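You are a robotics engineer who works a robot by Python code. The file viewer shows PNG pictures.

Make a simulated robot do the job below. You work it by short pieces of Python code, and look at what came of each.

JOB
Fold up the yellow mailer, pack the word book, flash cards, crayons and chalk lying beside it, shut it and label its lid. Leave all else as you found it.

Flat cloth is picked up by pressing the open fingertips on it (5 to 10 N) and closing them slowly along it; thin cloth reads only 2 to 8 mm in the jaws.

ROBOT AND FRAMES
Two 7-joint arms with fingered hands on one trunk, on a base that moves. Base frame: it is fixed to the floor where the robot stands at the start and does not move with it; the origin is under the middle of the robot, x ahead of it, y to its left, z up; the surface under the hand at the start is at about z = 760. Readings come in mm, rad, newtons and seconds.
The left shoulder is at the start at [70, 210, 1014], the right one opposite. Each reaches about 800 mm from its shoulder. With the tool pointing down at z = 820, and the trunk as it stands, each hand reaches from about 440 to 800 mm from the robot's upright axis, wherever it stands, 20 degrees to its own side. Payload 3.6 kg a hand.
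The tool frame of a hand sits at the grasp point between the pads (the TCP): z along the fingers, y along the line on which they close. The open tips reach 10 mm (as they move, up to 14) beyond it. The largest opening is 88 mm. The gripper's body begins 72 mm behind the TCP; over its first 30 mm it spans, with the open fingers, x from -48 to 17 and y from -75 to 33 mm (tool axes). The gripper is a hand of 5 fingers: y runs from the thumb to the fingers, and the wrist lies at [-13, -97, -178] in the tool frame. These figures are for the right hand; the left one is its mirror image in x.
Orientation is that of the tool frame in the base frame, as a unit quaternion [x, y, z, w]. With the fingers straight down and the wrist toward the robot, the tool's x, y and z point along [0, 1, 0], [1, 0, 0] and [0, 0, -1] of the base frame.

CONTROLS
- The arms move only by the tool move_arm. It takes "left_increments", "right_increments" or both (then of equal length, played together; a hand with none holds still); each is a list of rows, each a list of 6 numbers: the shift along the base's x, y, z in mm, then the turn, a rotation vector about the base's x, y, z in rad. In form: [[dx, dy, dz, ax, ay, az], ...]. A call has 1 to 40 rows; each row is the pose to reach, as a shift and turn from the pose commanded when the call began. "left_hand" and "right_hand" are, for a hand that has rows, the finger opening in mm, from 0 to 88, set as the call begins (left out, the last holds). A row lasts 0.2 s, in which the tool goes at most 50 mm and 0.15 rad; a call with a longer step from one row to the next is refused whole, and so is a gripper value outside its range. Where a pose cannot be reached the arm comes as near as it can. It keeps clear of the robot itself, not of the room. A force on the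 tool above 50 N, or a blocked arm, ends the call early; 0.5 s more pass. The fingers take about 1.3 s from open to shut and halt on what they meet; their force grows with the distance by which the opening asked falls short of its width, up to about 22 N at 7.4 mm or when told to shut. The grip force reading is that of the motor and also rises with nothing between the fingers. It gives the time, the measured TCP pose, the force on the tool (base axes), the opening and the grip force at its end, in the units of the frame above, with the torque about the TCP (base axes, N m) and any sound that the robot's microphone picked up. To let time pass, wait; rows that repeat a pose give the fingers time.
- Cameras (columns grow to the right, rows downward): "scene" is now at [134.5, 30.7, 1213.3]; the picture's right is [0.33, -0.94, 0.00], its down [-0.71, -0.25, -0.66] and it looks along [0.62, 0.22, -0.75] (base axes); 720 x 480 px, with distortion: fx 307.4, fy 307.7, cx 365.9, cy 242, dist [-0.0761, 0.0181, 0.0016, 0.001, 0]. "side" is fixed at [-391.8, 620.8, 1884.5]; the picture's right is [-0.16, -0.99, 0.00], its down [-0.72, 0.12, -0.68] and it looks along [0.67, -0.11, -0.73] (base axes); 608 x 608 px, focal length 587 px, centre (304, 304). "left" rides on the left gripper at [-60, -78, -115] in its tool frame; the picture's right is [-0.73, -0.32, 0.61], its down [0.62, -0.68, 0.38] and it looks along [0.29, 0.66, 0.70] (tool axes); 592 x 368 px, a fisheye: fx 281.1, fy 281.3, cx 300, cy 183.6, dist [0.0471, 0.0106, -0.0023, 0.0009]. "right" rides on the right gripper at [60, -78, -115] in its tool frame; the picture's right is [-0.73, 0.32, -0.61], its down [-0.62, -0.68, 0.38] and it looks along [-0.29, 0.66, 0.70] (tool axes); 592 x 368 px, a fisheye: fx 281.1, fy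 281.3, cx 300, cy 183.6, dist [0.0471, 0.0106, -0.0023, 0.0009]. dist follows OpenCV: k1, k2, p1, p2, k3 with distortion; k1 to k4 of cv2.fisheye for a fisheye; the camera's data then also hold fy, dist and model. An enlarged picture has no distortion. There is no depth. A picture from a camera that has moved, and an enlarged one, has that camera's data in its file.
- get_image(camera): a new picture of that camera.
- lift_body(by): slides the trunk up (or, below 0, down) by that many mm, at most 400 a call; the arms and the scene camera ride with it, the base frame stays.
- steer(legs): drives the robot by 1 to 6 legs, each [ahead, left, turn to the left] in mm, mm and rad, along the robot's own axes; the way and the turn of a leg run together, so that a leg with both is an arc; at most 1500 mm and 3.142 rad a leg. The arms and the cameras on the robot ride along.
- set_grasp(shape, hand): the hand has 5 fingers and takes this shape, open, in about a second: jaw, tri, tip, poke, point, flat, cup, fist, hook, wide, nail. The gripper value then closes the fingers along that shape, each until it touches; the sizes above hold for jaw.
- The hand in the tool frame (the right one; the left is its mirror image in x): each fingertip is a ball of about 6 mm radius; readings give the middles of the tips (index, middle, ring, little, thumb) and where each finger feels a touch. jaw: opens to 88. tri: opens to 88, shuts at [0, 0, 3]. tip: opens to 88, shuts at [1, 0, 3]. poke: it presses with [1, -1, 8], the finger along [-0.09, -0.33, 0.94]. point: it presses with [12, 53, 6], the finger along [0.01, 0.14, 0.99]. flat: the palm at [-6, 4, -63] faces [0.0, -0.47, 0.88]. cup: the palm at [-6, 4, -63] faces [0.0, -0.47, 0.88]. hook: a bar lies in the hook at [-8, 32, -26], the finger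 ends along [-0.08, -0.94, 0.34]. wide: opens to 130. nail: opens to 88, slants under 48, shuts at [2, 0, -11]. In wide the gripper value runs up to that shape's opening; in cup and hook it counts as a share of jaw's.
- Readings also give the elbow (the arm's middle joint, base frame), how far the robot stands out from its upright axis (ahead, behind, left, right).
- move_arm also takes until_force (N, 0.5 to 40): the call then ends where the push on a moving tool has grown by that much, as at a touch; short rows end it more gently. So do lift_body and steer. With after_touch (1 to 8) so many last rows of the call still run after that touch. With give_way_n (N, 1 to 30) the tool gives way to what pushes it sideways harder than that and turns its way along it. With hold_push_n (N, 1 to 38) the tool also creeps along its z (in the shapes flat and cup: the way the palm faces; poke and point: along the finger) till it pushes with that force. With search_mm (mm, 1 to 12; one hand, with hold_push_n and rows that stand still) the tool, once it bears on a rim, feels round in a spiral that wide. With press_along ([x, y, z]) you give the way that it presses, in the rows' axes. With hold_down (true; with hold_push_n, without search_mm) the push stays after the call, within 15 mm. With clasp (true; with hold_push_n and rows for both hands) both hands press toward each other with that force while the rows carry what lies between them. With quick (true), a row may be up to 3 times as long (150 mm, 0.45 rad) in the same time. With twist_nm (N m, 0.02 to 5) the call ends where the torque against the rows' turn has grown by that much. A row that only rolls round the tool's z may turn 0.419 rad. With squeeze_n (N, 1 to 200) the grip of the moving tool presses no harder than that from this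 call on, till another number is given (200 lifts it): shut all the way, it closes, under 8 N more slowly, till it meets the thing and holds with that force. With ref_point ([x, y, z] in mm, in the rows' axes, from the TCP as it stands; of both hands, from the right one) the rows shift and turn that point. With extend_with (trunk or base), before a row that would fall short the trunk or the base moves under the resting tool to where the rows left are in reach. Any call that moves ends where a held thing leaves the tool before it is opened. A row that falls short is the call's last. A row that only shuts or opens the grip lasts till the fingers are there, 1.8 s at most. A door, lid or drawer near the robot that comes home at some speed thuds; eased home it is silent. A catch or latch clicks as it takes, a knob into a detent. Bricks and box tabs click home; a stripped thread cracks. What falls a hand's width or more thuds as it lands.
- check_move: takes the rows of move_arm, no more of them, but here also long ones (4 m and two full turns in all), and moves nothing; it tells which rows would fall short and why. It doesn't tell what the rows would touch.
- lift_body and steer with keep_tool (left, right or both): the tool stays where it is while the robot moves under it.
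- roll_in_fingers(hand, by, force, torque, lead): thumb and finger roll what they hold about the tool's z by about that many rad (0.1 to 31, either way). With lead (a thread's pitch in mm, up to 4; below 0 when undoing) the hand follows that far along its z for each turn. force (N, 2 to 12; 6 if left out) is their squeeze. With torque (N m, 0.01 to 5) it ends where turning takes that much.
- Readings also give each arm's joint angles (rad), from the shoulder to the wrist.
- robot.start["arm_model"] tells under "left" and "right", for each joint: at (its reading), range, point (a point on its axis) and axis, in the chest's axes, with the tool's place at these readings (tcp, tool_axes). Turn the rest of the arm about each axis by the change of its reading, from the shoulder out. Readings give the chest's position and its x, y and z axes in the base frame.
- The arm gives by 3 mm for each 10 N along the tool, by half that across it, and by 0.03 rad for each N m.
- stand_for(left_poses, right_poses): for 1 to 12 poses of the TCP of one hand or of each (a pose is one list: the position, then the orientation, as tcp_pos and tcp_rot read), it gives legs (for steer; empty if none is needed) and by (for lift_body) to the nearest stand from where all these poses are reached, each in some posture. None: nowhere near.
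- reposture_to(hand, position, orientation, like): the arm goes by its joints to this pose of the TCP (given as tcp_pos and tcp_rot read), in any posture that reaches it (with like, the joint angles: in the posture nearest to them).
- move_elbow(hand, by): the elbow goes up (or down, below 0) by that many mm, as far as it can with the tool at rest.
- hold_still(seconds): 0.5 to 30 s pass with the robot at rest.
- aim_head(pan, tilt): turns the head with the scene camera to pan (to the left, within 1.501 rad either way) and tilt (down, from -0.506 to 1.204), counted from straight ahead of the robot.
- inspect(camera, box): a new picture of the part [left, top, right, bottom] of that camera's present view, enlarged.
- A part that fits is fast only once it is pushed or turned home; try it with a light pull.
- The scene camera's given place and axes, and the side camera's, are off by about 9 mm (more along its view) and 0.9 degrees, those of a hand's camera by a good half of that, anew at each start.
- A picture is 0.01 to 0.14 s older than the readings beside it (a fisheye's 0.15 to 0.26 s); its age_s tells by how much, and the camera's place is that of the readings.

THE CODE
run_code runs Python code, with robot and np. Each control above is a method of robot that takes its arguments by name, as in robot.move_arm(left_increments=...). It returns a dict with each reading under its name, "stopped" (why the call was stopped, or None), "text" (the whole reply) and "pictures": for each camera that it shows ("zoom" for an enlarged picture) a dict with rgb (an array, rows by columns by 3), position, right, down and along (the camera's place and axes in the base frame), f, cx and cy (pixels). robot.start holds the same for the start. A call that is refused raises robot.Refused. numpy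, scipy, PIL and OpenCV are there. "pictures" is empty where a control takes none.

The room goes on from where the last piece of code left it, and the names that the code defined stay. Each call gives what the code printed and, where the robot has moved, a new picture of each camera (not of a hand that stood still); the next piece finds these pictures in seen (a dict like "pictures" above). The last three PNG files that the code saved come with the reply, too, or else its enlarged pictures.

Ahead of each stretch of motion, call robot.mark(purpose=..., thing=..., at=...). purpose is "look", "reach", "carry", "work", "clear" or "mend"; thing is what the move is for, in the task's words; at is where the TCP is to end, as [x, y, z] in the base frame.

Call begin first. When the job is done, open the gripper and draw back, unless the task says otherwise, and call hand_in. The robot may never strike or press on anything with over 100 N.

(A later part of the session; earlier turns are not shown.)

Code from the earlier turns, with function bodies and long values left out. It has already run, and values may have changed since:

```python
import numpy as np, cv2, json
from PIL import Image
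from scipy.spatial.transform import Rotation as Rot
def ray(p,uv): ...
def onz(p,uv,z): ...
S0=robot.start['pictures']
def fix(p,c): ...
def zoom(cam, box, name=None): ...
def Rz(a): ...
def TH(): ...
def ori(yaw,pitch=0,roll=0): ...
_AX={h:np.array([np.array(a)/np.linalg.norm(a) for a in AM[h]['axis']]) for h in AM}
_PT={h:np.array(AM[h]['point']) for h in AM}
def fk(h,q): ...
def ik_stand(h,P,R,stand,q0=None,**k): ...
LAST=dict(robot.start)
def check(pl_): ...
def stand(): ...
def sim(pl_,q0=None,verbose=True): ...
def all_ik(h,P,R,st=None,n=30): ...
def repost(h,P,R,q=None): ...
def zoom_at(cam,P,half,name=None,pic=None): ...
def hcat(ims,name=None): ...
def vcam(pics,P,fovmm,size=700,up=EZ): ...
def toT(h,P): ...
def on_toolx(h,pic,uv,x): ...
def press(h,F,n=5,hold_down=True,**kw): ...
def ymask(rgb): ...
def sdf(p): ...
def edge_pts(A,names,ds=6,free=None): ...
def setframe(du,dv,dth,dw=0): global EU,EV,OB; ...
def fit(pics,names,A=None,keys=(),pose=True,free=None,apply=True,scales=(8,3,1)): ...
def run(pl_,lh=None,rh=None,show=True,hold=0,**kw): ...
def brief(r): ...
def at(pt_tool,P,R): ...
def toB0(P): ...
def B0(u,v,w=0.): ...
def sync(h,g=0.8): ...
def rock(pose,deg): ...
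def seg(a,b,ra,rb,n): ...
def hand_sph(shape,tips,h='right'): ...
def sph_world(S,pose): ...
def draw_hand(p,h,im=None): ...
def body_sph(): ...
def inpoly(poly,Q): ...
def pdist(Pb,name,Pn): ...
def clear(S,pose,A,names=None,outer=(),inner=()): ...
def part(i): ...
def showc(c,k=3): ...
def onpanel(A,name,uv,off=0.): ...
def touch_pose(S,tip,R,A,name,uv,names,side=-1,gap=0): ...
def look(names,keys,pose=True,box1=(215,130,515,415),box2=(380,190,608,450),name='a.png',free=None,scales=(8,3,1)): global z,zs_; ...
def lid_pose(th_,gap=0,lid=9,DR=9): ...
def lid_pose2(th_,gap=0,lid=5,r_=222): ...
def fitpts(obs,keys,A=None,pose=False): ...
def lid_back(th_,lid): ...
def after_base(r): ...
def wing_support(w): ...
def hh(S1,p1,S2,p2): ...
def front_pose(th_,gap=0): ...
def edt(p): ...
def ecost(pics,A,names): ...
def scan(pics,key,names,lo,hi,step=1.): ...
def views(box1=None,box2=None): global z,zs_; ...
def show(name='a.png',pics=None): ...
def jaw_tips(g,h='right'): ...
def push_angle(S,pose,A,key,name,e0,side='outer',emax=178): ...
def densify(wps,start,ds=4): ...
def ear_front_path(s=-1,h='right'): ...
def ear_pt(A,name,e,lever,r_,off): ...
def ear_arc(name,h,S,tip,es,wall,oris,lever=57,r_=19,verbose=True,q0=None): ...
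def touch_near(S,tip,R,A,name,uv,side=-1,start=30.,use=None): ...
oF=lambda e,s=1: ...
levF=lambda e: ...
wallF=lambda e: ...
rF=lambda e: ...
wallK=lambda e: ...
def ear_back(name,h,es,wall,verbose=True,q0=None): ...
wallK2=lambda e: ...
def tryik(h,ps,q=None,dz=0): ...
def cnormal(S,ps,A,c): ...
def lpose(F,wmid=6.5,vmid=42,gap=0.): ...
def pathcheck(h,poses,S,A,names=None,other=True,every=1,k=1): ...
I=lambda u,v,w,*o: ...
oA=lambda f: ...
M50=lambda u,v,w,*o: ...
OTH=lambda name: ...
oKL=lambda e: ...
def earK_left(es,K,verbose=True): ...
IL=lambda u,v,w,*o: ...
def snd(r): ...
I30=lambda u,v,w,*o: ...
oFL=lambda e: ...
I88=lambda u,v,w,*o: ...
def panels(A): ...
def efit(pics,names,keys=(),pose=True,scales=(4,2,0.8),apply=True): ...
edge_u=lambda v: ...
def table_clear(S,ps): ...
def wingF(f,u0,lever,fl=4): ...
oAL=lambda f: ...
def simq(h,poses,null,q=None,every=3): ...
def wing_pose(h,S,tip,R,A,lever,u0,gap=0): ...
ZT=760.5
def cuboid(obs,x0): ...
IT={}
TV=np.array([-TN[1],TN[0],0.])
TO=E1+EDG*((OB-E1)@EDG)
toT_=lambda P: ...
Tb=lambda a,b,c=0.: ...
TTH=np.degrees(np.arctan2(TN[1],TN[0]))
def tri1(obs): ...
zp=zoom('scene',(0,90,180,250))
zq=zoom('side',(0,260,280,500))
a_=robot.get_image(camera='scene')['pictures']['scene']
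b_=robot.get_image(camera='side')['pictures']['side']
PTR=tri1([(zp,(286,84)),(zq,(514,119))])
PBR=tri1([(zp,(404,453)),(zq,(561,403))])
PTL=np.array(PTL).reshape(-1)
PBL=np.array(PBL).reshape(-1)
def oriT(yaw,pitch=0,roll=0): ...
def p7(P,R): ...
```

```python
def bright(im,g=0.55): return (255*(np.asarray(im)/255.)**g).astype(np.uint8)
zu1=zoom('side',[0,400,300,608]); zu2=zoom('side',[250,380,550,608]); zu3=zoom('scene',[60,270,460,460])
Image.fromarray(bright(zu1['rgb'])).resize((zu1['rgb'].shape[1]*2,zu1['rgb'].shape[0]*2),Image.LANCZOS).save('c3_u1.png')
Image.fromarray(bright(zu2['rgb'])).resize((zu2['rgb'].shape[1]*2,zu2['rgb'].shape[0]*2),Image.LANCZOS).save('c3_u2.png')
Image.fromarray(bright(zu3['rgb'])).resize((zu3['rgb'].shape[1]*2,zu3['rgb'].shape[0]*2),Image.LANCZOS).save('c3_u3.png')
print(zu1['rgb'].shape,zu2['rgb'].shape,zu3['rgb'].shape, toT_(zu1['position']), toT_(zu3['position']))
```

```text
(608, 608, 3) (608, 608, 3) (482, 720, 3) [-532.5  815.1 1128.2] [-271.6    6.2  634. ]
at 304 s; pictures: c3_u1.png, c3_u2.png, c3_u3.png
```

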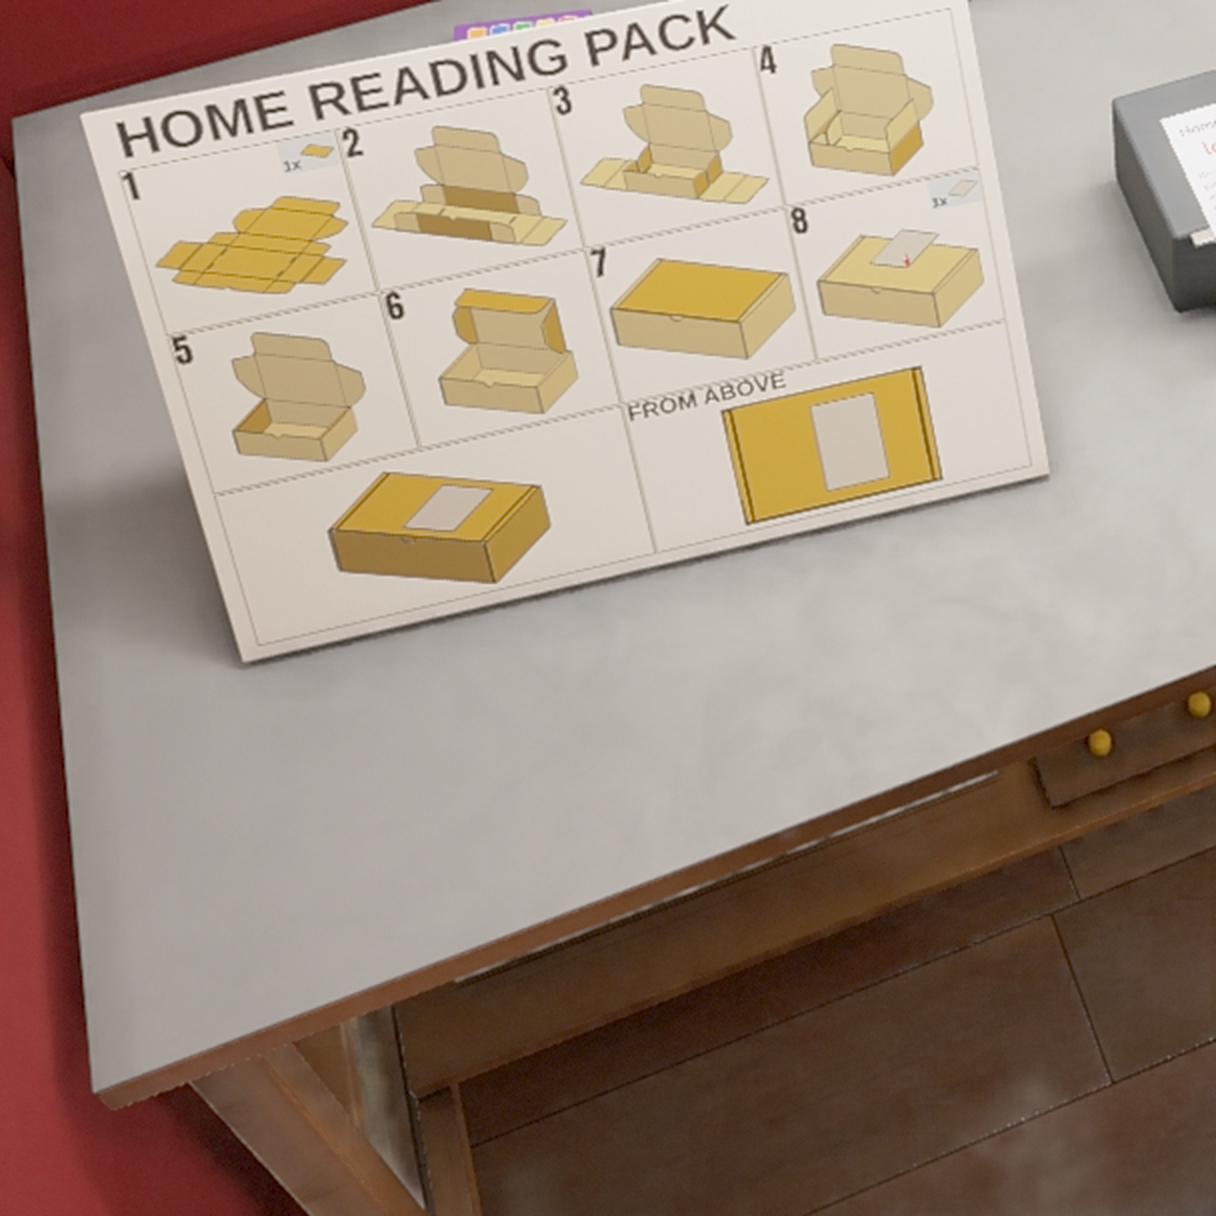

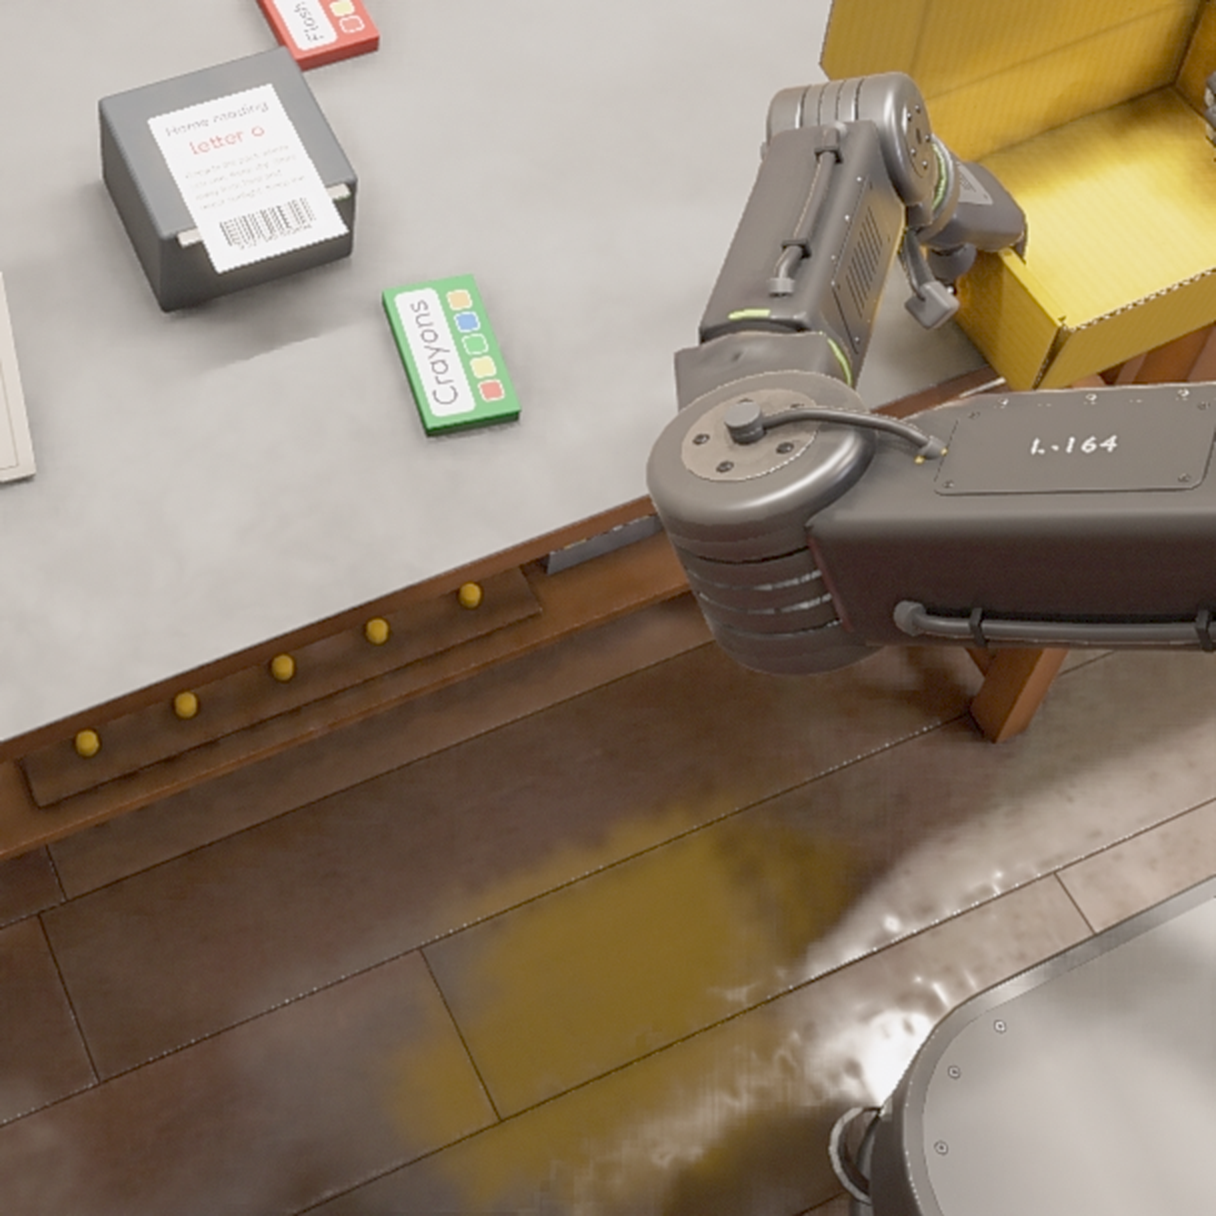

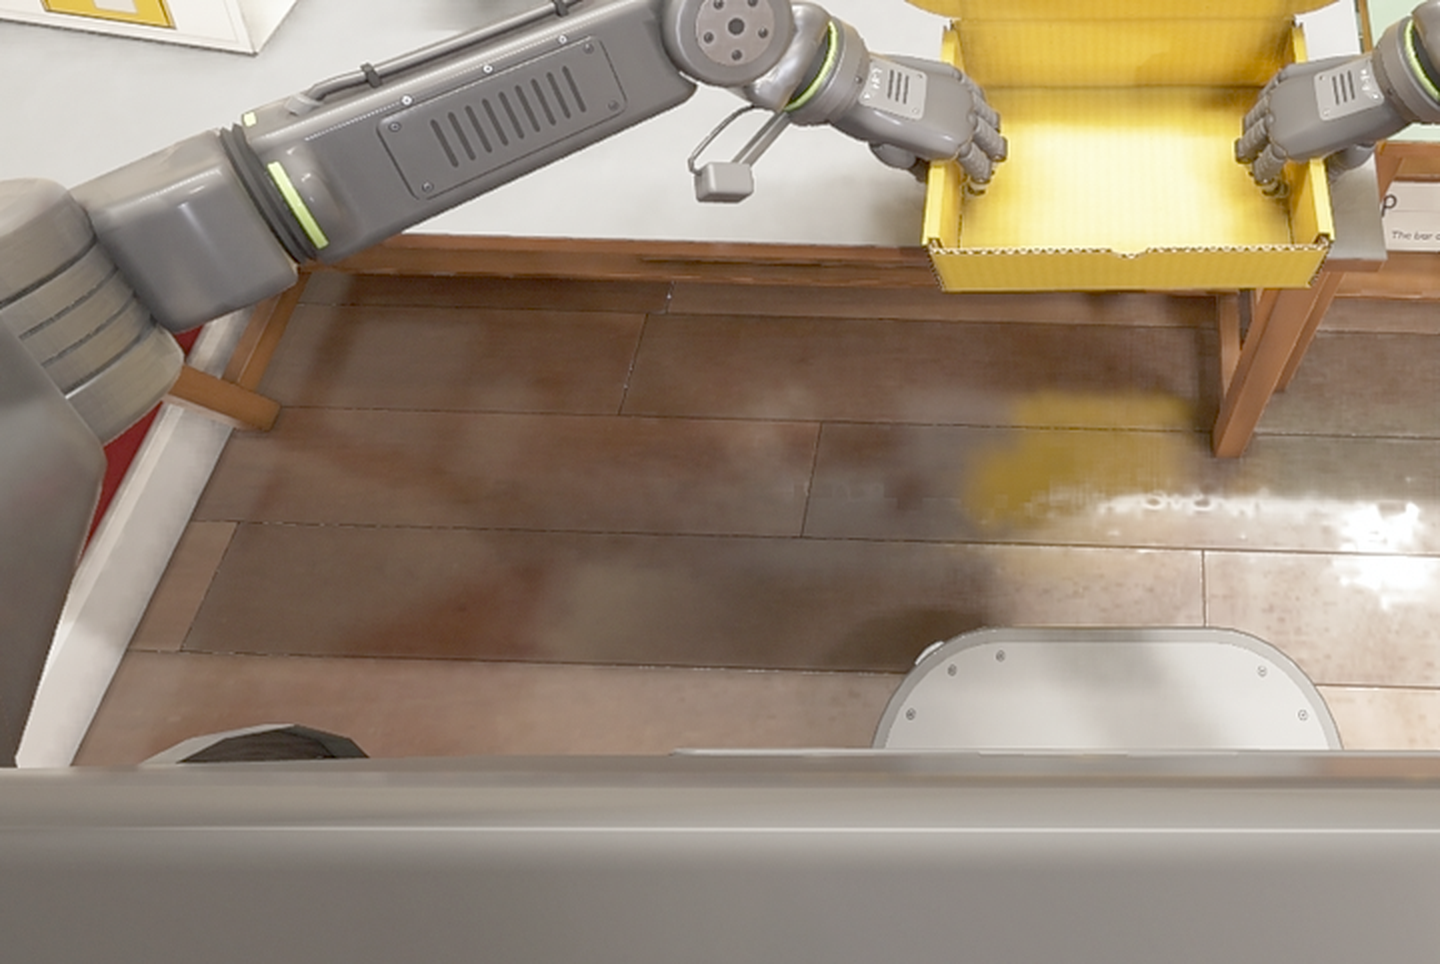

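```python
def onb(p,px,b):
    d=ray(p,px)[0]; o=p['position']; t=(b-(o-TO)@TV)/(d@TV); return toT_(o+t*d)
for b in (1075,1090,1105,1120): print(b,'shelf corner side',onb(zu1,(412/2,1095/2),b),'scene',onb(zu3,(300/2,270/2),b))
print('tri corner',toT_(tri1([(zu1,(412/2,1095/2)),(zu3,(303/2,268/2))])))
# crossbar inner top edge in both views
for b in (1075,1090,1105): print(b,'bar side',onb(zu1,(458/2,1090/2),b),onb(zu1,(470/2,1210/2),b),'scene',onb(zu3,(298/2,280/2),b),onb(zu3,(250/2,388/2),b))
print('foot',toT_(onz(zu3,(275/2,428/2),0)),toT_(onz(zu3,(235/2,432/2),0)),toT_(onz(zu3,(1215/2,455/2),0)),toT_(onz(zu2,(995/2,740/2),0)))
for b in (-95,-110,-125): print(b,'bar right',onb(zu3,(1217/2,295/2),b),onb(zu3,(1226/2,385/2),b))
# shelf front line in cross-section
for p,px in ((zu1,(412/2,1095/2)),(zu2,(0,855/2)),(zu2,(690/2,590/2)),(zu3,(500/2,275/2)),(zu3,(900/2,288/2))):
    d=ray(p,px)[0]; o=p['position']; print([toT_(o+d*(z-o[2])/d[2])[[0,1]].tolist() for z in (150,250,350,450)])
```

```text
1075 shelf corner side [ 105.9 1075.  -356.4] scene [ 231.7 1075.  -655.7]
1090 shelf corner side [ 142.7 1090.  -442.1] scene [ 238.8 1090.  -673.8]
1105 shelf corner side [ 179.5 1105.  -527.8] scene [ 245.8 1105.  -691.9]
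1120 shelf corner side [ 216.4 1120.  -613.5] scene [ 252.9 1120.  -710. ]
tri corner [ 268.8 1141.8 -739.1]
1075 bar side [ 167.2 1075.  -519.5] [  75.1 1075.  -478.9] scene [ 219.6 1075.  -660.1] [  80.4 1075.  -665.5]
1090 bar side [ 207.6 1090.  -614.6] [ 110.1 1090.  -571.7] scene [ 226.5 1090.  -678.3] [  85.4 1090.  -683.7]
1105 bar side [ 248.  1105.  -709.7] [ 145.2 1105.  -664.5] scene [ 233.4 1105.  -696.4] [  90.3 1105.  -701.9]
foot [[  55.4 1096.  -760.5]] [[  49.4 1145.5 -760.5]] [[  44.  -131.9 -760.5]] [[  44.1 -134.6 -760.5]]
-95 bar right [  89.4  -95.  -311.7] [  -8.7  -95.  -268.6]
-110 bar right [ 142.9 -110.  -451.8] [  30.2 -110.  -402.4]
-125 bar right [ 196.4 -125.  -592. ] [  69.2 -125.  -536.2]
[[215.1, 1119.5], [172.1, 1102.0], [129.1, 1084.5], [86.1, 1067.0]]
[[212.6, 677.2], [169.8, 685.1], [126.9, 693.1], [84.1, 701.0]]
[[201.3, 91.3], [159.1, 133.0], [116.9, 174.6], [74.7, 216.2]]
[[212.3, 782.4], [173.5, 720.0], [134.6, 657.6], [95.7, 595.3]]
[[205.0, 273.5], [166.7, 252.0], [128.4, 230.5], [90.1, 209.1]]
at 304 s; pictures: none, as the robot has not moved
```

```python
Image.fromarray(bright(np.array(S0['side']['rgb']),0.7)).resize((1216,1216),Image.LANCZOS).save('c3_start_side.png')
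print(robot.start['text'][:2500])
```

```text
clock: 0.0
left_tcp_pos: [373.5, 429.8, 897.3]
left_tcp_rot: [0.707, 0.707, -0.001, -0.001]
left_force: [0.1, -0.6, -0.4]
left_ft_torque: [0.04, 0.01, -0.04]
left_finger_gap: 87.7
left_grip_force: 0.1
left_shape: jaw
left_fingertips: [[-5.4, 49.2, 2.0], [9.0, 50.0, 2.7], [23.2, 49.7, 0.0], [35.4, 48.4, -16.6], [0.1, -50.4, 0.4]]
left_joint angles: [-0.784, 1.21, 1.197, 2.238, 1.381, -1.414, 0.332]
left_elbow: [17.4, 507.4, 946.3]
right_tcp_pos: [556.0, 16.5, 964.4]
right_tcp_rot: [0.707, 0.707, -0.001, 0.001]
right_force: [-0.1, 0.3, -0.1]
right_ft_torque: [0.04, 0.0, 0.02]
right_finger_gap: 87.4
right_grip_force: 0.0
right_shape: jaw
right_fingertips: [[5.0, 48.8, 2.3], [-8.8, 49.6, 3.6], [-23.4, 50.4, 0.6], [-36.1, 47.5, -16.0], [-0.2, -49.7, 1.4]]
right_joint angles: [1.967, 0.291, -1.667, 1.597, -1.82, 1.412, -1.805]
right_elbow: [347.9, -270.7, 1128.3]
trunk travel left (down, up): [-550.0, 390.0]
robot x, y, heading: [0.2, -1.6, -0.001]
stands out: [620.0, 267.0, 573.0, 330.0]
chest position: [1.6, 1.4, 1013.9]
chest axes: [[1.0, 0.0, -0.0021], [0.0, 1.0, -0.0015], [0.0021, 0.0015, 1.0]]
head pan, tilt: [0.339, 0.845]
at 304 s; pictures: c3_start_side.png
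```

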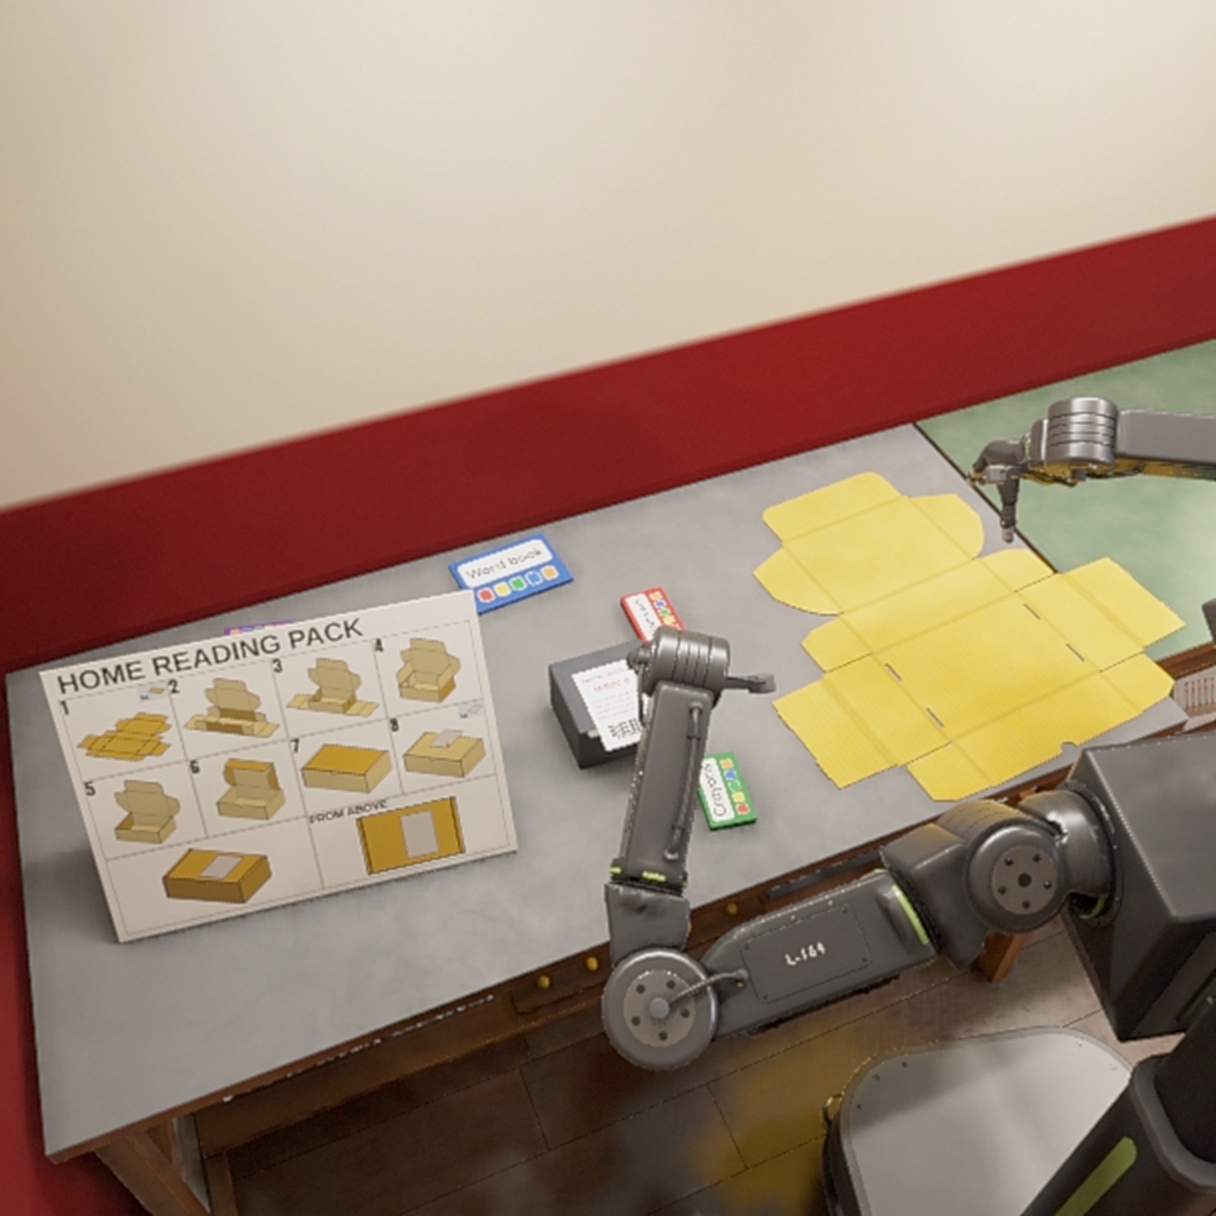

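```python
s0=fix(S0['side'],'side')
def ony(p,px,y):
    d=ray(p,px)[0]; o=p['position']; return np.round(o+d*(y-o[1])/d[1],0)
for y in (80,110,140): print(y,'chest top front',ony(s0,(1083/2,748/2),y),'bottom rear',ony(s0,(1115/2,1038/2),y),'col top front',ony(s0,(1137/2,1065/2),y),'col low',ony(s0,(1025/2,1214/2),y))
print(_AX['left'],_PT['left'])
q=np.array(LAST['left_joint angles']); pc,Rc,pts,axs=fk('left',q); print(np.round(pts),pc, np.round((pts-pc)@Rc))
print('book corners',[toT_(np.r_[IT['book'][:2],ZT]+Rz(np.radians(IT['book'][2]))@[sa*69.5,sb*50,0])[:2].tolist() for sa in(1,-1) for sb in (1,-1)])
```

```text
80 chest top front [188.  80. 999.] bottom rear [-11.  80. 813.] col top front [-44.  80. 830.] col low [-53.  80. 424.]
110 chest top front [ 156.  110. 1049.] bottom rear [-33. 110. 873.] col top front [-63. 110. 889.] col low [-72. 110. 506.]
140 chest top front [ 123.  140. 1099.] bottom rear [-54. 140. 933.] col top front [-83. 140. 948.] col low [-91. 140. 588.]
[[ 0.  -1.  -0. ]
 [ 0.7  0.  -0.7]
 [ 0.2 -0.9  0.2]
 [ 0.4 -0.1 -0.9]
 [-0.8  0.3 -0.4]
 [-0.3 -0.9 -0.2]
 [-0.6 -0.   0.8]] [[ 67.8 140.8   0.5]
 [ 67.8 208.8   0.6]
 [ 45.  294.9 -22.3]
 [ 17.  505.4 -65.3]
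 [105.2 502.8 -23.6]
 [271.3 439.1  63.3]
 [304.6 439.2  19.5]]
[[  68.  141.    0.]
 [  68.  209.    1.]
 [ 114.  273.  -46.]
 [ 243.  402. -164.]
 [ 319.  354. -202.]
 [ 449.  213. -249.]
 [ 450.  179. -293.]] [ 441.5  115.4 -427.5] [[-364.  -31. -436.]
 [-363.  -99. -436.]
 [-317. -162. -388.]
 [-189. -289. -268.]
 [-114. -241. -228.]
 [  13.  -97. -178.]
 [  13.  -64. -134.]]
book corners [[492.3, 565.5], [592.0, 573.2], [503.1, 426.9], [602.8, 434.7]]
at 304 s; pictures: none, as the robot has not moved
```

```python
def standT(a,b,hd,z): 
    p=Tb(a,b); return (np.array([p[0],p[1],z]),np.radians(TTH+hd))
def seg_pts(a,b,n=8): return a+np.linspace(0,1,n)[:,None]*(b-a)
uu,vv=np.meshgrid(np.linspace(0,1,43),np.linspace(0,1,31))
POST=(PBR[None]+uu.reshape(-1,1)*(PBL-PBR)+vv.reshape(-1,1)*(PTR-PBR))
def arm_sph(pts):
    S=[np.c_[seg_pts(pts[1],pts[3]),np.full(8,55.)],np.c_[seg_pts(pts[3],pts[4],3),np.full(3,62.)],np.c_[seg_pts(pts[4],pts[5]),np.linspace(50,42,8)],np.c_[seg_pts(pts[5],pts[6],3),np.full(3,42.)]]
    return np.vstack(S)
def post_clear(S): return (np.linalg.norm(S[:,None,:3]-POST[None],axis=2).min(1)-S[:,3]).min()
def swivel_family(h,P,R,st,q0,n=24,dq=0.12):
    """walk along the null space both ways"""
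    q,ep,er,mg,pts=ik_stand(h,P,R,st,q0,it=120,null=0.05)
    if ep>2 or er>0.02: return []
    out=[(q,pts,mg)]
    for sg_ in(1,-1):
        qq=q.copy(); prev=None; side=[]
        for i in range(n):
            pc,Rc,pp_,ax_=fk(h,qq); J=np.vstack([np.cross(ax_,pc-pp_).T/300,ax_.T]); nv=np.linalg.svd(J)[2][-1]
            if prev is None: nv=nv*sg_*np.sign(nv[2])
            elif nv@prev<0: nv=-nv
            prev=nv
            q2_,ep,er,mg,pts=ik_stand(h,P,R,st,qq+dq*nv,it=12,null=0)
            if ep>1 or mg<0.01: break
            qq=q2_; side.append((qq,pts,mg))
        out=side[::-1]+out if sg_==-1 else out+side
    return out
def fam_report(nm,h,P,R,st,q0=None,k=5):
    F_=swivel_family(h,P,R,st,np.array(LAST[h+'_joint angles']) if q0 is None else q0)
    if not F_: print(nm,'NO'); return F_
    print(nm,'dist %.0f'%np.linalg.norm(F_[0][1][5]-F_[0][1][1]))
    for i in np.unique(np.linspace(0,len(F_)-1,k).astype(int)):
        q,pts,mg=F_[i]; print('    ',np.round(q,1).tolist(),'m%.2f'%mg,'elbow',toT_(pts[3]).round().tolist(),'poster %.0f'%post_clear(arm_sph(pts)))
    return F_
for st_ in [(-110,520,10,1130),(-120,590,35,1080)]:
    st=standT(*st_); print('== stand',st_)
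    fam_report('book','right',Tb(547,500,8),oriT(4.5),st)
    fam_report('cards','right',Tb(393,359,10),oriT(88),st)
    fam_report('box yaw0','right',Tb(200,100,10),oriT(0),st)
    fam_report('box yaw90','right',Tb(200,100,20),oriT(90),st)
    fam_report('chalk','right',Tb(558,838,10),oriT(77,0,-12),st)
print(toT_(np.array([0,0,0])+Tb(0,0,0)+oriT(77,0,-12)@np.array([-13,-97,-178])))
```

```text
== stand (-110, 520, 10, 1130)
book dist 518
     [1.7, 0.2, -2.5, 1.3, 1.1, -0.6, 1.7] m0.06 elbow [301.0, 323.0, 382.0] poster 175
     [1.4, 0.4, -1.8, 1.3, 0.8, -0.9, 1.3] m0.53 elbow [288.0, 266.0, 301.0] poster 182
     [0.9, 0.4, -1.1, 1.3, 0.4, -1.1, 0.9] m0.27 elbow [247.0, 271.0, 203.0] poster 182
     [0.6, 0.1, -0.4, 1.3, 0.1, -1.2, 0.5] m0.17 elbow [200.0, 337.0, 141.0] poster 176
     [0.6, -0.3, 0.2, 1.3, -0.4, -1.2, -0.0] m0.06 elbow [163.0, 452.0, 146.0] poster 97
cards dist 451
     [1.8, 0.9, -2.5, 1.6, 2.7, -0.5, -1.6] m0.04 elbow [235.0, 133.0, 390.0] poster 318
     [1.5, 1.0, -2.1, 1.6, 2.3, -0.6, -1.3] m0.43 elbow [213.0, 108.0, 350.0] poster 318
     [1.1, 1.1, -1.6, 1.6, 1.9, -0.8, -1.1] m0.60 elbow [188.0, 95.0, 297.0] poster 318
     [0.7, 1.0, -0.9, 1.6, 1.7, -1.0, -1.0] m0.37 elbow [163.0, 101.0, 239.0] poster 318
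     [0.4, 0.8, -0.4, 1.6, 1.4, -1.4, -1.1] m0.03 elbow [136.0, 142.0, 165.0] poster 318
box yaw0 dist 317
     [2.0, 2.5, -2.3, 2.2, 0.9, -0.7, 0.1] m0.05 elbow [-180.0, 93.0, 261.0] poster 374
     [1.4, 2.2, -2.2, 2.2, 0.5, -0.4, 0.9] m0.29 elbow [-115.0, 35.0, 376.0] poster 374
     [1.0, 2.0, -2.0, 2.2, -0.2, -0.3, 1.7] m0.29 elbow [-56.0, 24.0, 425.0] poster 374
     [0.3, 2.0, -1.5, 2.2, -0.7, -0.5, 2.4] m0.29 elbow [16.0, 30.0, 461.0] poster 374
     [-0.6, 2.1, -1.0, 2.2, -0.9, -0.8, 3.0] m0.05 elbow [138.0, 74.0, 478.0] poster 374
box yaw90 dist 424
     [2.1, 2.1, -2.4, 1.8, 1.9, -1.4, -1.7] m0.02 elbow [-67.0, 36.0, 277.0] poster 374
     [1.7, 1.9, -2.2, 1.8, 2.1, -1.2, -1.8] m0.26 elbow [-43.0, 19.0, 340.0] poster 374
     [1.2, 1.9, -1.9, 1.8, 2.4, -1.0, -2.0] m0.42 elbow [-12.0, 16.0, 385.0] poster 374
     [0.6, 1.8, -1.5, 1.8, 2.6, -0.9, -2.1] m0.30 elbow [17.0, 19.0, 415.0] poster 374
     [0.1, 1.9, -1.1, 1.8, 2.8, -0.8, -2.3] m0.05 elbow [51.0, 29.0, 441.0] poster 374
chalk NO
== stand (-120, 590, 35, 1080)
book dist 417
     [2.0, 1.3, -2.5, 1.8, 0.8, -0.8, 1.5] m0.07 elbow [306.0, 275.0, 337.0] poster 182
     [1.5, 1.4, -1.9, 1.8, 0.8, -0.9, 1.3] m0.51 elbow [295.0, 261.0, 301.0] poster 182
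     [0.8, 1.4, -1.2, 1.8, 0.7, -1.0, 1.2] m0.42 elbow [285.0, 254.0, 270.0] poster 182
     [0.3, 1.2, -0.4, 1.8, 0.7, -1.1, 1.0] m0.28 elbow [266.0, 255.0, 215.0] poster 182
     [0.1, 0.8, 0.1, 1.8, 0.4, -1.4, 0.6] m0.02 elbow [224.0, 315.0, 102.0] poster 182
cards dist 417
     [2.3, 2.2, -2.3, 1.8, 1.8, -1.3, -1.2] m0.07 elbow [121.0, 180.0, 196.0] poster 229
     [1.9, 2.0, -2.2, 1.8, 2.0, -1.1, -1.3] m0.34 elbow [138.0, 163.0, 267.0] poster 229
     [1.4, 1.9, -1.9, 1.8, 2.3, -0.9, -1.5] m0.54 elbow [163.0, 166.0, 326.0] poster 229
     [0.9, 1.9, -1.6, 1.8, 2.5, -0.8, -1.6] m0.37 elbow [182.0, 177.0, 361.0] poster 229
     [0.4, 1.9, -1.2, 1.8, 2.8, -0.7, -1.9] m0.07 elbow [207.0, 197.0, 396.0] poster 229
box yaw0 dist 393
     [1.0, 2.6, -2.3, 1.9, 0.8, 0.3, 0.8] m0.02 elbow [-6.0, 180.0, 443.0] poster 229
     [0.8, 2.4, -2.3, 1.9, 1.2, 0.5, 0.5] m0.16 elbow [52.0, 181.0, 460.0] poster 229
     [0.3, 2.2, -2.3, 1.9, 1.6, 0.9, 0.4] m0.27 elbow [154.0, 196.0, 455.0] poster 229
     [-0.1, 2.0, -2.1, 1.9, 1.7, 1.2, 0.4] m0.25 elbow [219.0, 215.0, 424.0] poster 229
     [-0.7, 1.9, -1.8, 1.9, 1.9, 1.4, 0.4] m0.02 elbow [263.0, 235.0, 384.0] poster 229
box yaw90 dist 494
     [1.0, 2.3, -2.2, 1.4, 2.9, -1.2, -2.6] m0.01 elbow [72.0, 159.0, 402.0] poster 229
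     [1.1, 2.3, -2.1, 1.4, 2.8, -1.3, -2.5] m0.09 elbow [60.0, 157.0, 395.0] poster 229
     [1.2, 2.3, -2.1, 1.4, 2.6, -1.3, -2.4] m0.11 elbow [37.0, 153.0, 378.0] poster 229
     [1.3, 2.4, -2.1, 1.4, 2.5, -1.3, -2.4] m0.08 elbow [27.0, 152.0, 368.0] poster 229
     [1.4, 2.4, -2.0, 1.4, 2.4, -1.4, -2.3] m0.01 elbow [8.0, 152.0, 345.0] poster 229
chalk dist 558
     [1.7, 0.3, -2.5, 1.0, 2.6, -0.3, -0.7] m0.02 elbow [346.0, 561.0, 337.0] poster 45
     [1.5, 0.5, -1.9, 1.0, 1.7, -0.6, -0.3] m0.70 elbow [356.0, 520.0, 280.0] poster 55
     [1.0, 0.4, -0.9, 1.0, 1.0, -0.9, -0.5] m0.47 elbow [329.0, 520.0, 191.0] poster 56
     [0.9, 0.0, 0.0, 1.0, 0.3, -1.2, -0.8] m0.19 elbow [270.0, 591.0, 142.0] poster -8
     [1.1, -0.3, 0.9, 1.0, -0.4, -1.2, -1.3] m0.06 elbow [229.0, 675.0, 188.0] poster -45
[-45.5 -89.  176.8]
at 304 s; pictures: none, as the robot has not moved
```

```python
for st_,bx in [((-130,150,0,1130),(310,100)),((-130,200,-10,1150),(300,105))]:
    st=standT(*st_); print('== stand',st_)
    fam_report('book','left',Tb(547,500,8),oriT(4.5),st,k=4)
    fam_report('cards','left',Tb(393,359,10),oriT(-92),st,k=4)
    fam_report('crayons','left',Tb(122,397,10),oriT(-100),st,k=4)
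    fam_report('box yaw0','left',Tb(*bx,10),oriT(st_[2]),st,k=4)
    fam_report('box yaw0 high','left',Tb(*bx,110),oriT(st_[2]),st,k=4)
    fam_report('box yaw-90','left',Tb(*bx,20),oriT(st_[2]-90),st,k=4)
    fam_report('box yaw0','right',Tb(*bx,30),oriT(st_[2]),st,k=4)
```

```text
== stand (-130, 150, 0, 1130)
book dist 563
     [1.6, 0.5, -2.5, 0.9, 1.9, -0.3, 0.5] m0.04 elbow [209.0, 504.0, 353.0] poster 46
     [1.1, 0.7, -1.4, 0.9, 1.1, -0.7, 0.4] m0.73 elbow [171.0, 534.0, 271.0] poster 13
     [0.8, 0.4, -0.2, 0.9, 0.4, -1.0, 0.0] m0.40 elbow [159.0, 470.0, 187.0] poster 72
     [1.0, -0.1, 1.0, 0.9, -0.4, -1.0, -0.6] m0.30 elbow [200.0, 353.0, 209.0] poster 153
cards dist 514
     [1.7, 0.7, -2.4, 1.3, 2.8, -0.8, -1.8] m0.02 elbow [194.0, 530.0, 372.0] poster 49
     [1.4, 0.8, -2.0, 1.3, 2.4, -0.9, -1.5] m0.47 elbow [172.0, 554.0, 329.0] poster 24
     [1.1, 0.8, -1.4, 1.3, 2.0, -1.1, -1.4] m0.32 elbow [148.0, 560.0, 270.0] poster 20
     [0.8, 0.7, -0.8, 1.3, 1.6, -1.4, -1.3] m0.05 elbow [129.0, 537.0, 207.0] poster 37
crayons dist 310
     [1.8, 1.5, -2.5, 2.3, 1.8, -0.7, -1.4] m0.06 elbow [-15.0, 663.0, 356.0] poster 113
     [0.9, 1.5, -1.6, 2.3, 1.8, -0.8, -1.3] m0.26 elbow [-27.0, 664.0, 342.0] poster 113
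     [0.0, 1.5, -0.7, 2.3, 1.7, -0.8, -1.3] m0.26 elbow [-39.0, 663.0, 328.0] poster 114
     [-0.5, 1.0, 0.1, 2.3, 1.5, -1.3, -1.3] m0.07 elbow [-111.0, 618.0, 211.0] poster 118
box yaw0 dist 412
     [1.9, -0.2, -2.5, 1.8, 0.9, -0.9, 2.5] m0.06 elbow [224.0, 267.0, 436.0] poster 332
     [1.7, -0.1, -2.4, 1.8, 0.8, -1.1, 2.3] m0.21 elbow [241.0, 311.0, 401.0] poster 276
     [1.6, 0.0, -2.2, 1.8, 0.7, -1.2, 2.1] m0.18 elbow [245.0, 349.0, 357.0] poster 224
     [1.4, 0.1, -2.0, 1.8, 0.6, -1.4, 2.0] m0.04 elbow [239.0, 378.0, 309.0] poster 186
box yaw0 high dist 378
     [2.4, -0.4, -2.5, 2.0, 1.2, -0.6, 2.5] m0.01 elbow [151.0, 228.0, 550.0] poster 389
     [2.2, -0.2, -2.4, 2.0, 1.1, -0.9, 2.3] m0.19 elbow [198.0, 290.0, 520.0] poster 353
     [1.9, 0.0, -2.2, 2.0, 1.0, -1.1, 2.1] m0.26 elbow [230.0, 344.0, 467.0] poster 283
     [1.7, 0.2, -2.0, 2.0, 0.9, -1.4, 2.0] m0.02 elbow [244.0, 382.0, 399.0] poster 212
box yaw-90 dist 452
     [1.8, 0.1, -2.4, 1.6, 2.8, -0.2, -1.2] m0.04 elbow [242.0, 381.0, 411.0] poster 219
     [1.6, 0.3, -2.2, 1.6, 2.0, -0.3, -0.6] m0.35 elbow [240.0, 419.0, 370.0] poster 167
     [1.1, 0.4, -1.5, 1.6, 1.4, -0.8, -0.5] m0.57 elbow [202.0, 459.0, 247.0] poster 113
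     [0.6, 0.2, -0.8, 1.6, 1.0, -1.4, -0.7] m0.03 elbow [125.0, 402.0, 129.0] poster 180
box yaw0 dist 352
     [1.9, 0.1, -2.5, 2.1, 0.7, -1.0, 2.4] m0.04 elbow [236.0, -82.0, 446.0] poster 493
     [1.8, 0.3, -2.4, 2.1, 0.6, -1.1, 2.2] m0.21 elbow [237.0, -127.0, 406.0] poster 493
     [1.6, 0.4, -2.2, 2.1, 0.6, -1.3, 2.0] m0.15 elbow [229.0, -162.0, 360.0] poster 493
     [1.3, 0.5, -1.9, 2.1, 0.5, -1.4, 1.8] m0.01 elbow [208.0, -191.0, 298.0] poster 493
== stand (-130, 200, -10, 1150)
book dist 530
     [1.6, 0.8, -2.5, 1.2, 1.1, -0.3, 1.3] m0.04 elbow [238.0, 552.0, 382.0] poster 32
     [1.0, 0.9, -1.3, 1.2, 0.9, -0.7, 0.8] m0.70 elbow [187.0, 589.0, 285.0] poster -25
     [0.5, 0.5, -0.2, 1.2, 0.4, -1.1, 0.2] m0.36 elbow [157.0, 519.0, 177.0] poster 39
     [0.8, -0.1, 0.9, 1.2, -0.3, -1.1, -0.6] m0.31 elbow [199.0, 354.0, 184.0] poster 155
cards dist 484
     [1.7, 0.8, -2.5, 1.5, 2.8, -0.6, -1.7] m0.05 elbow [230.0, 564.0, 392.0] poster 37
     [1.3, 1.0, -1.9, 1.5, 2.2, -0.8, -1.4] m0.61 elbow [200.0, 595.0, 338.0] poster -5
     [0.9, 1.0, -1.2, 1.5, 1.9, -1.0, -1.2] m0.42 elbow [170.0, 600.0, 275.0] poster -10
     [0.5, 0.7, -0.5, 1.5, 1.4, -1.4, -1.2] m0.03 elbow [136.0, 561.0, 189.0] poster 22
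crayons dist 286
     [1.6, 1.6, -2.5, 2.3, 1.6, -0.5, -1.1] m0.02 elbow [41.0, 693.0, 368.0] poster 103
     [0.5, 1.6, -1.4, 2.3, 1.6, -0.5, -1.1] m0.17 elbow [43.0, 693.0, 369.0] poster 103
     [-0.6, 1.6, -0.3, 2.3, 1.6, -0.5, -1.1] m0.17 elbow [46.0, 692.0, 372.0] poster 102
     [-1.0, 2.0, -0.1, 2.3, 2.3, -0.1, -1.7] m0.15 elbow [142.0, 648.0, 434.0] poster 93
box yaw0 dist 404
     [-0.0, -0.3, -0.5, 1.9, -0.5, -1.4, 0.4] m0.03 elbow [-18.0, 298.0, 98.0] poster 326
     [-0.0, -0.3, -0.5, 1.9, -0.5, -1.3, 0.3] m0.06 elbow [-31.0, 283.0, 103.0] poster 341
     [-0.1, -0.4, -0.4, 1.9, -0.6, -1.3, 0.3] m0.01 elbow [-42.0, 267.0, 110.0] poster 348
box yaw0 high dist 364
     [2.2, -0.2, -2.5, 2.0, 1.0, -0.7, 2.5] m0.03 elbow [202.0, 264.0, 550.0] poster 345
     [2.1, -0.1, -2.4, 2.0, 1.0, -0.9, 2.4] m0.16 elbow [238.0, 308.0, 522.0] poster 322
     [1.9, 0.1, -2.2, 2.0, 0.9, -1.2, 2.2] m0.24 elbow [270.0, 358.0, 465.0] poster 265
     [1.6, 0.3, -2.0, 2.0, 0.8, -1.4, 2.0] m0.02 elbow [281.0, 395.0, 397.0] poster 196
box yaw-90 dist 449
     [1.7, 0.2, -2.5, 1.6, 2.8, -0.2, -1.3] m0.05 elbow [280.0, 388.0, 415.0] poster 211
     [1.6, 0.4, -2.2, 1.6, 2.0, -0.3, -0.7] m0.35 elbow [279.0, 427.0, 374.0] poster 157
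     [1.1, 0.5, -1.5, 1.6, 1.4, -0.8, -0.5] m0.58 elbow [239.0, 471.0, 256.0] poster 91
     [0.5, 0.3, -0.8, 1.6, 1.0, -1.4, -0.8] m0.04 elbow [154.0, 426.0, 142.0] poster 150
box yaw0 dist 376
     [-0.0, -0.3, -0.4, 2.0, -0.5, -1.4, 0.2] m0.00 elbow [-68.0, 80.0, 100.0] poster 472
     [-0.1, -0.4, -0.4, 2.0, -0.5, -1.4, 0.2] m0.03 elbow [-72.0, 99.0, 107.0] poster 472
at 304 s; pictures: none, as the robot has not moved
```

```python
def worst(h,P,R,st):
    F_=swivel_family(h,P,R,st,np.array(LAST[h+'_joint angles']),n=14,dq=0.2)
    F_=[f for f in F_ if -2.4<f[0][2]<-0.5]
    if not F_: return None
    return (round(min(post_clear(arm_sph(f[1])) for f in F_)),round(np.linalg.norm(F_[0][1][5]-F_[0][1][1])),round(max(f[2] for f in F_),2))
for a0,b0 in ((-130,120),(-90,120),(-210,20),(-230,-20)):
  for hd_ in (-20,-10,0,10):
    for z_ in (1100,1250):
        st=standT(a0,b0,hd_,z_)
        print((a0,b0,hd_,z_),'book',worst('left',Tb(547,490,8),oriT(4.5,0,5),st),'cardsW',worst('left',Tb(393,359,10),oriT(-2),st),'cards',worst('left',Tb(393,359,10),oriT(-92),st))
print(toT_(Tb(0,0,0)+oriT(4.5,0,5)@np.array([13,-97,-178])))
```

```text
(-130, 120, -20, 1100) book (17, 507, np.float64(0.79)) cardsW (67, 339, np.float64(0.38)) cards (21, 461, np.float64(0.5))
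(-130, 120, -20, 1250) book (60, 571, np.float64(0.8)) cardsW (85, 428, np.float64(0.75)) cards (53, 530, np.float64(0.55))
(-130, 120, -10, 1100) book (20, 528, np.float64(0.75)) cardsW (62, 363, np.float64(0.47)) cards (21, 483, np.float64(0.49))
(-130, 120, -10, 1250) book (75, 590, np.float64(0.54)) cardsW (86, 447, np.float64(0.74)) cards (57, 549, np.float64(0.52))
(-130, 120, 0, 1100) book (33, 556, np.float64(0.76)) cardsW (65, 392, np.float64(0.57)) cards (29, 511, np.float64(0.44))
(-130, 120, 0, 1250) book None cardsW (94, 471, np.float64(0.74)) cards (73, 574, np.float64(0.44))
(-130, 120, 10, 1100) book (65, 589, np.float64(0.56)) cardsW (75, 426, np.float64(0.59)) cards (46, 544, np.float64(0.36))
(-130, 120, 10, 1250) book None cardsW (108, 500, np.float64(0.76)) cards (129, 601, np.float64(0.14))
(-90, 120, -20, 1100) book (2, 472, np.float64(0.78)) cardsW (56, 305, np.float64(0.24)) cards (10, 426, np.float64(0.55))
(-90, 120, -20, 1250) book (37, 540, np.float64(1.05)) cardsW (73, 402, np.float64(0.64)) cards (38, 500, np.float64(0.63))
(-90, 120, -10, 1100) book (1, 492, np.float64(0.74)) cardsW (50, 328, np.float64(0.33)) cards (7, 447, np.float64(0.53))
(-90, 120, -10, 1250) book (41, 558, np.float64(0.92)) cardsW (72, 419, np.float64(0.68)) cards (38, 518, np.float64(0.61))
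(-90, 120, 0, 1100) book (9, 519, np.float64(0.72)) cardsW (52, 356, np.float64(0.45)) cards (11, 474, np.float64(0.51))
(-90, 120, 0, 1250) book (59, 582, np.float64(0.66)) cardsW (77, 442, np.float64(0.69)) cards (46, 541, np.float64(0.55))
(-90, 120, 10, 1100) book (26, 551, np.float64(0.75)) cardsW (59, 389, np.float64(0.54)) cards (23, 506, np.float64(0.44))
(-90, 120, 10, 1250) book None cardsW (89, 469, np.float64(0.71)) cards (66, 570, np.float64(0.45))
(-210, 20, -20, 1100) book None cardsW (150, 441, np.float64(0.82)) cards (120, 571, np.float64(0.15))
(-210, 20, -20, 1250) book None cardsW (169, 512, np.float64(1.12)) cards None
(-210, 20, -10, 1100) book None cardsW (145, 460, np.float64(0.78)) cards (132, 590, np.float64(0.06))
(-210, 20, -10, 1250) book None cardsW (172, 529, np.float64(1.03)) cards None
(-210, 20, 0, 1100) book None cardsW (149, 487, np.float64(0.77)) cards None
(-210, 20, 0, 1250) book None cardsW (180, 552, np.float64(0.97)) cards None
(-210, 20, 10, 1100) book None cardsW (161, 518, np.float64(0.74)) cards None
(-210, 20, 10, 1250) book None cardsW (192, 580, np.float64(0.68)) cards None
(-230, -20, -20, 1100) book None cardsW (177, 475, np.float64(0.92)) cards None
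(-230, -20, -20, 1250) book None cardsW (191, 542, np.float64(1.05)) cards None
(-230, -20, -10, 1100) book None cardsW (174, 493, np.float64(0.84)) cards None
(-230, -20, -10, 1250) book None cardsW (192, 558, np.float64(0.92)) cards None
(-230, -20, 0, 1100) book None cardsW (178, 518, np.float64(0.82)) cards None
(-230, -20, 0, 1250) book None cardsW (198, 580, np.float64(0.68)) cards None
(-230, -20, 10, 1100) book None cardsW (187, 548, np.float64(0.77)) cards None
(-230, -20, 10, 1250) book None cardsW None cards None
[-96.5 -10.2 178.5]
at 304 s; pictures: none, as the robot has not moved
```

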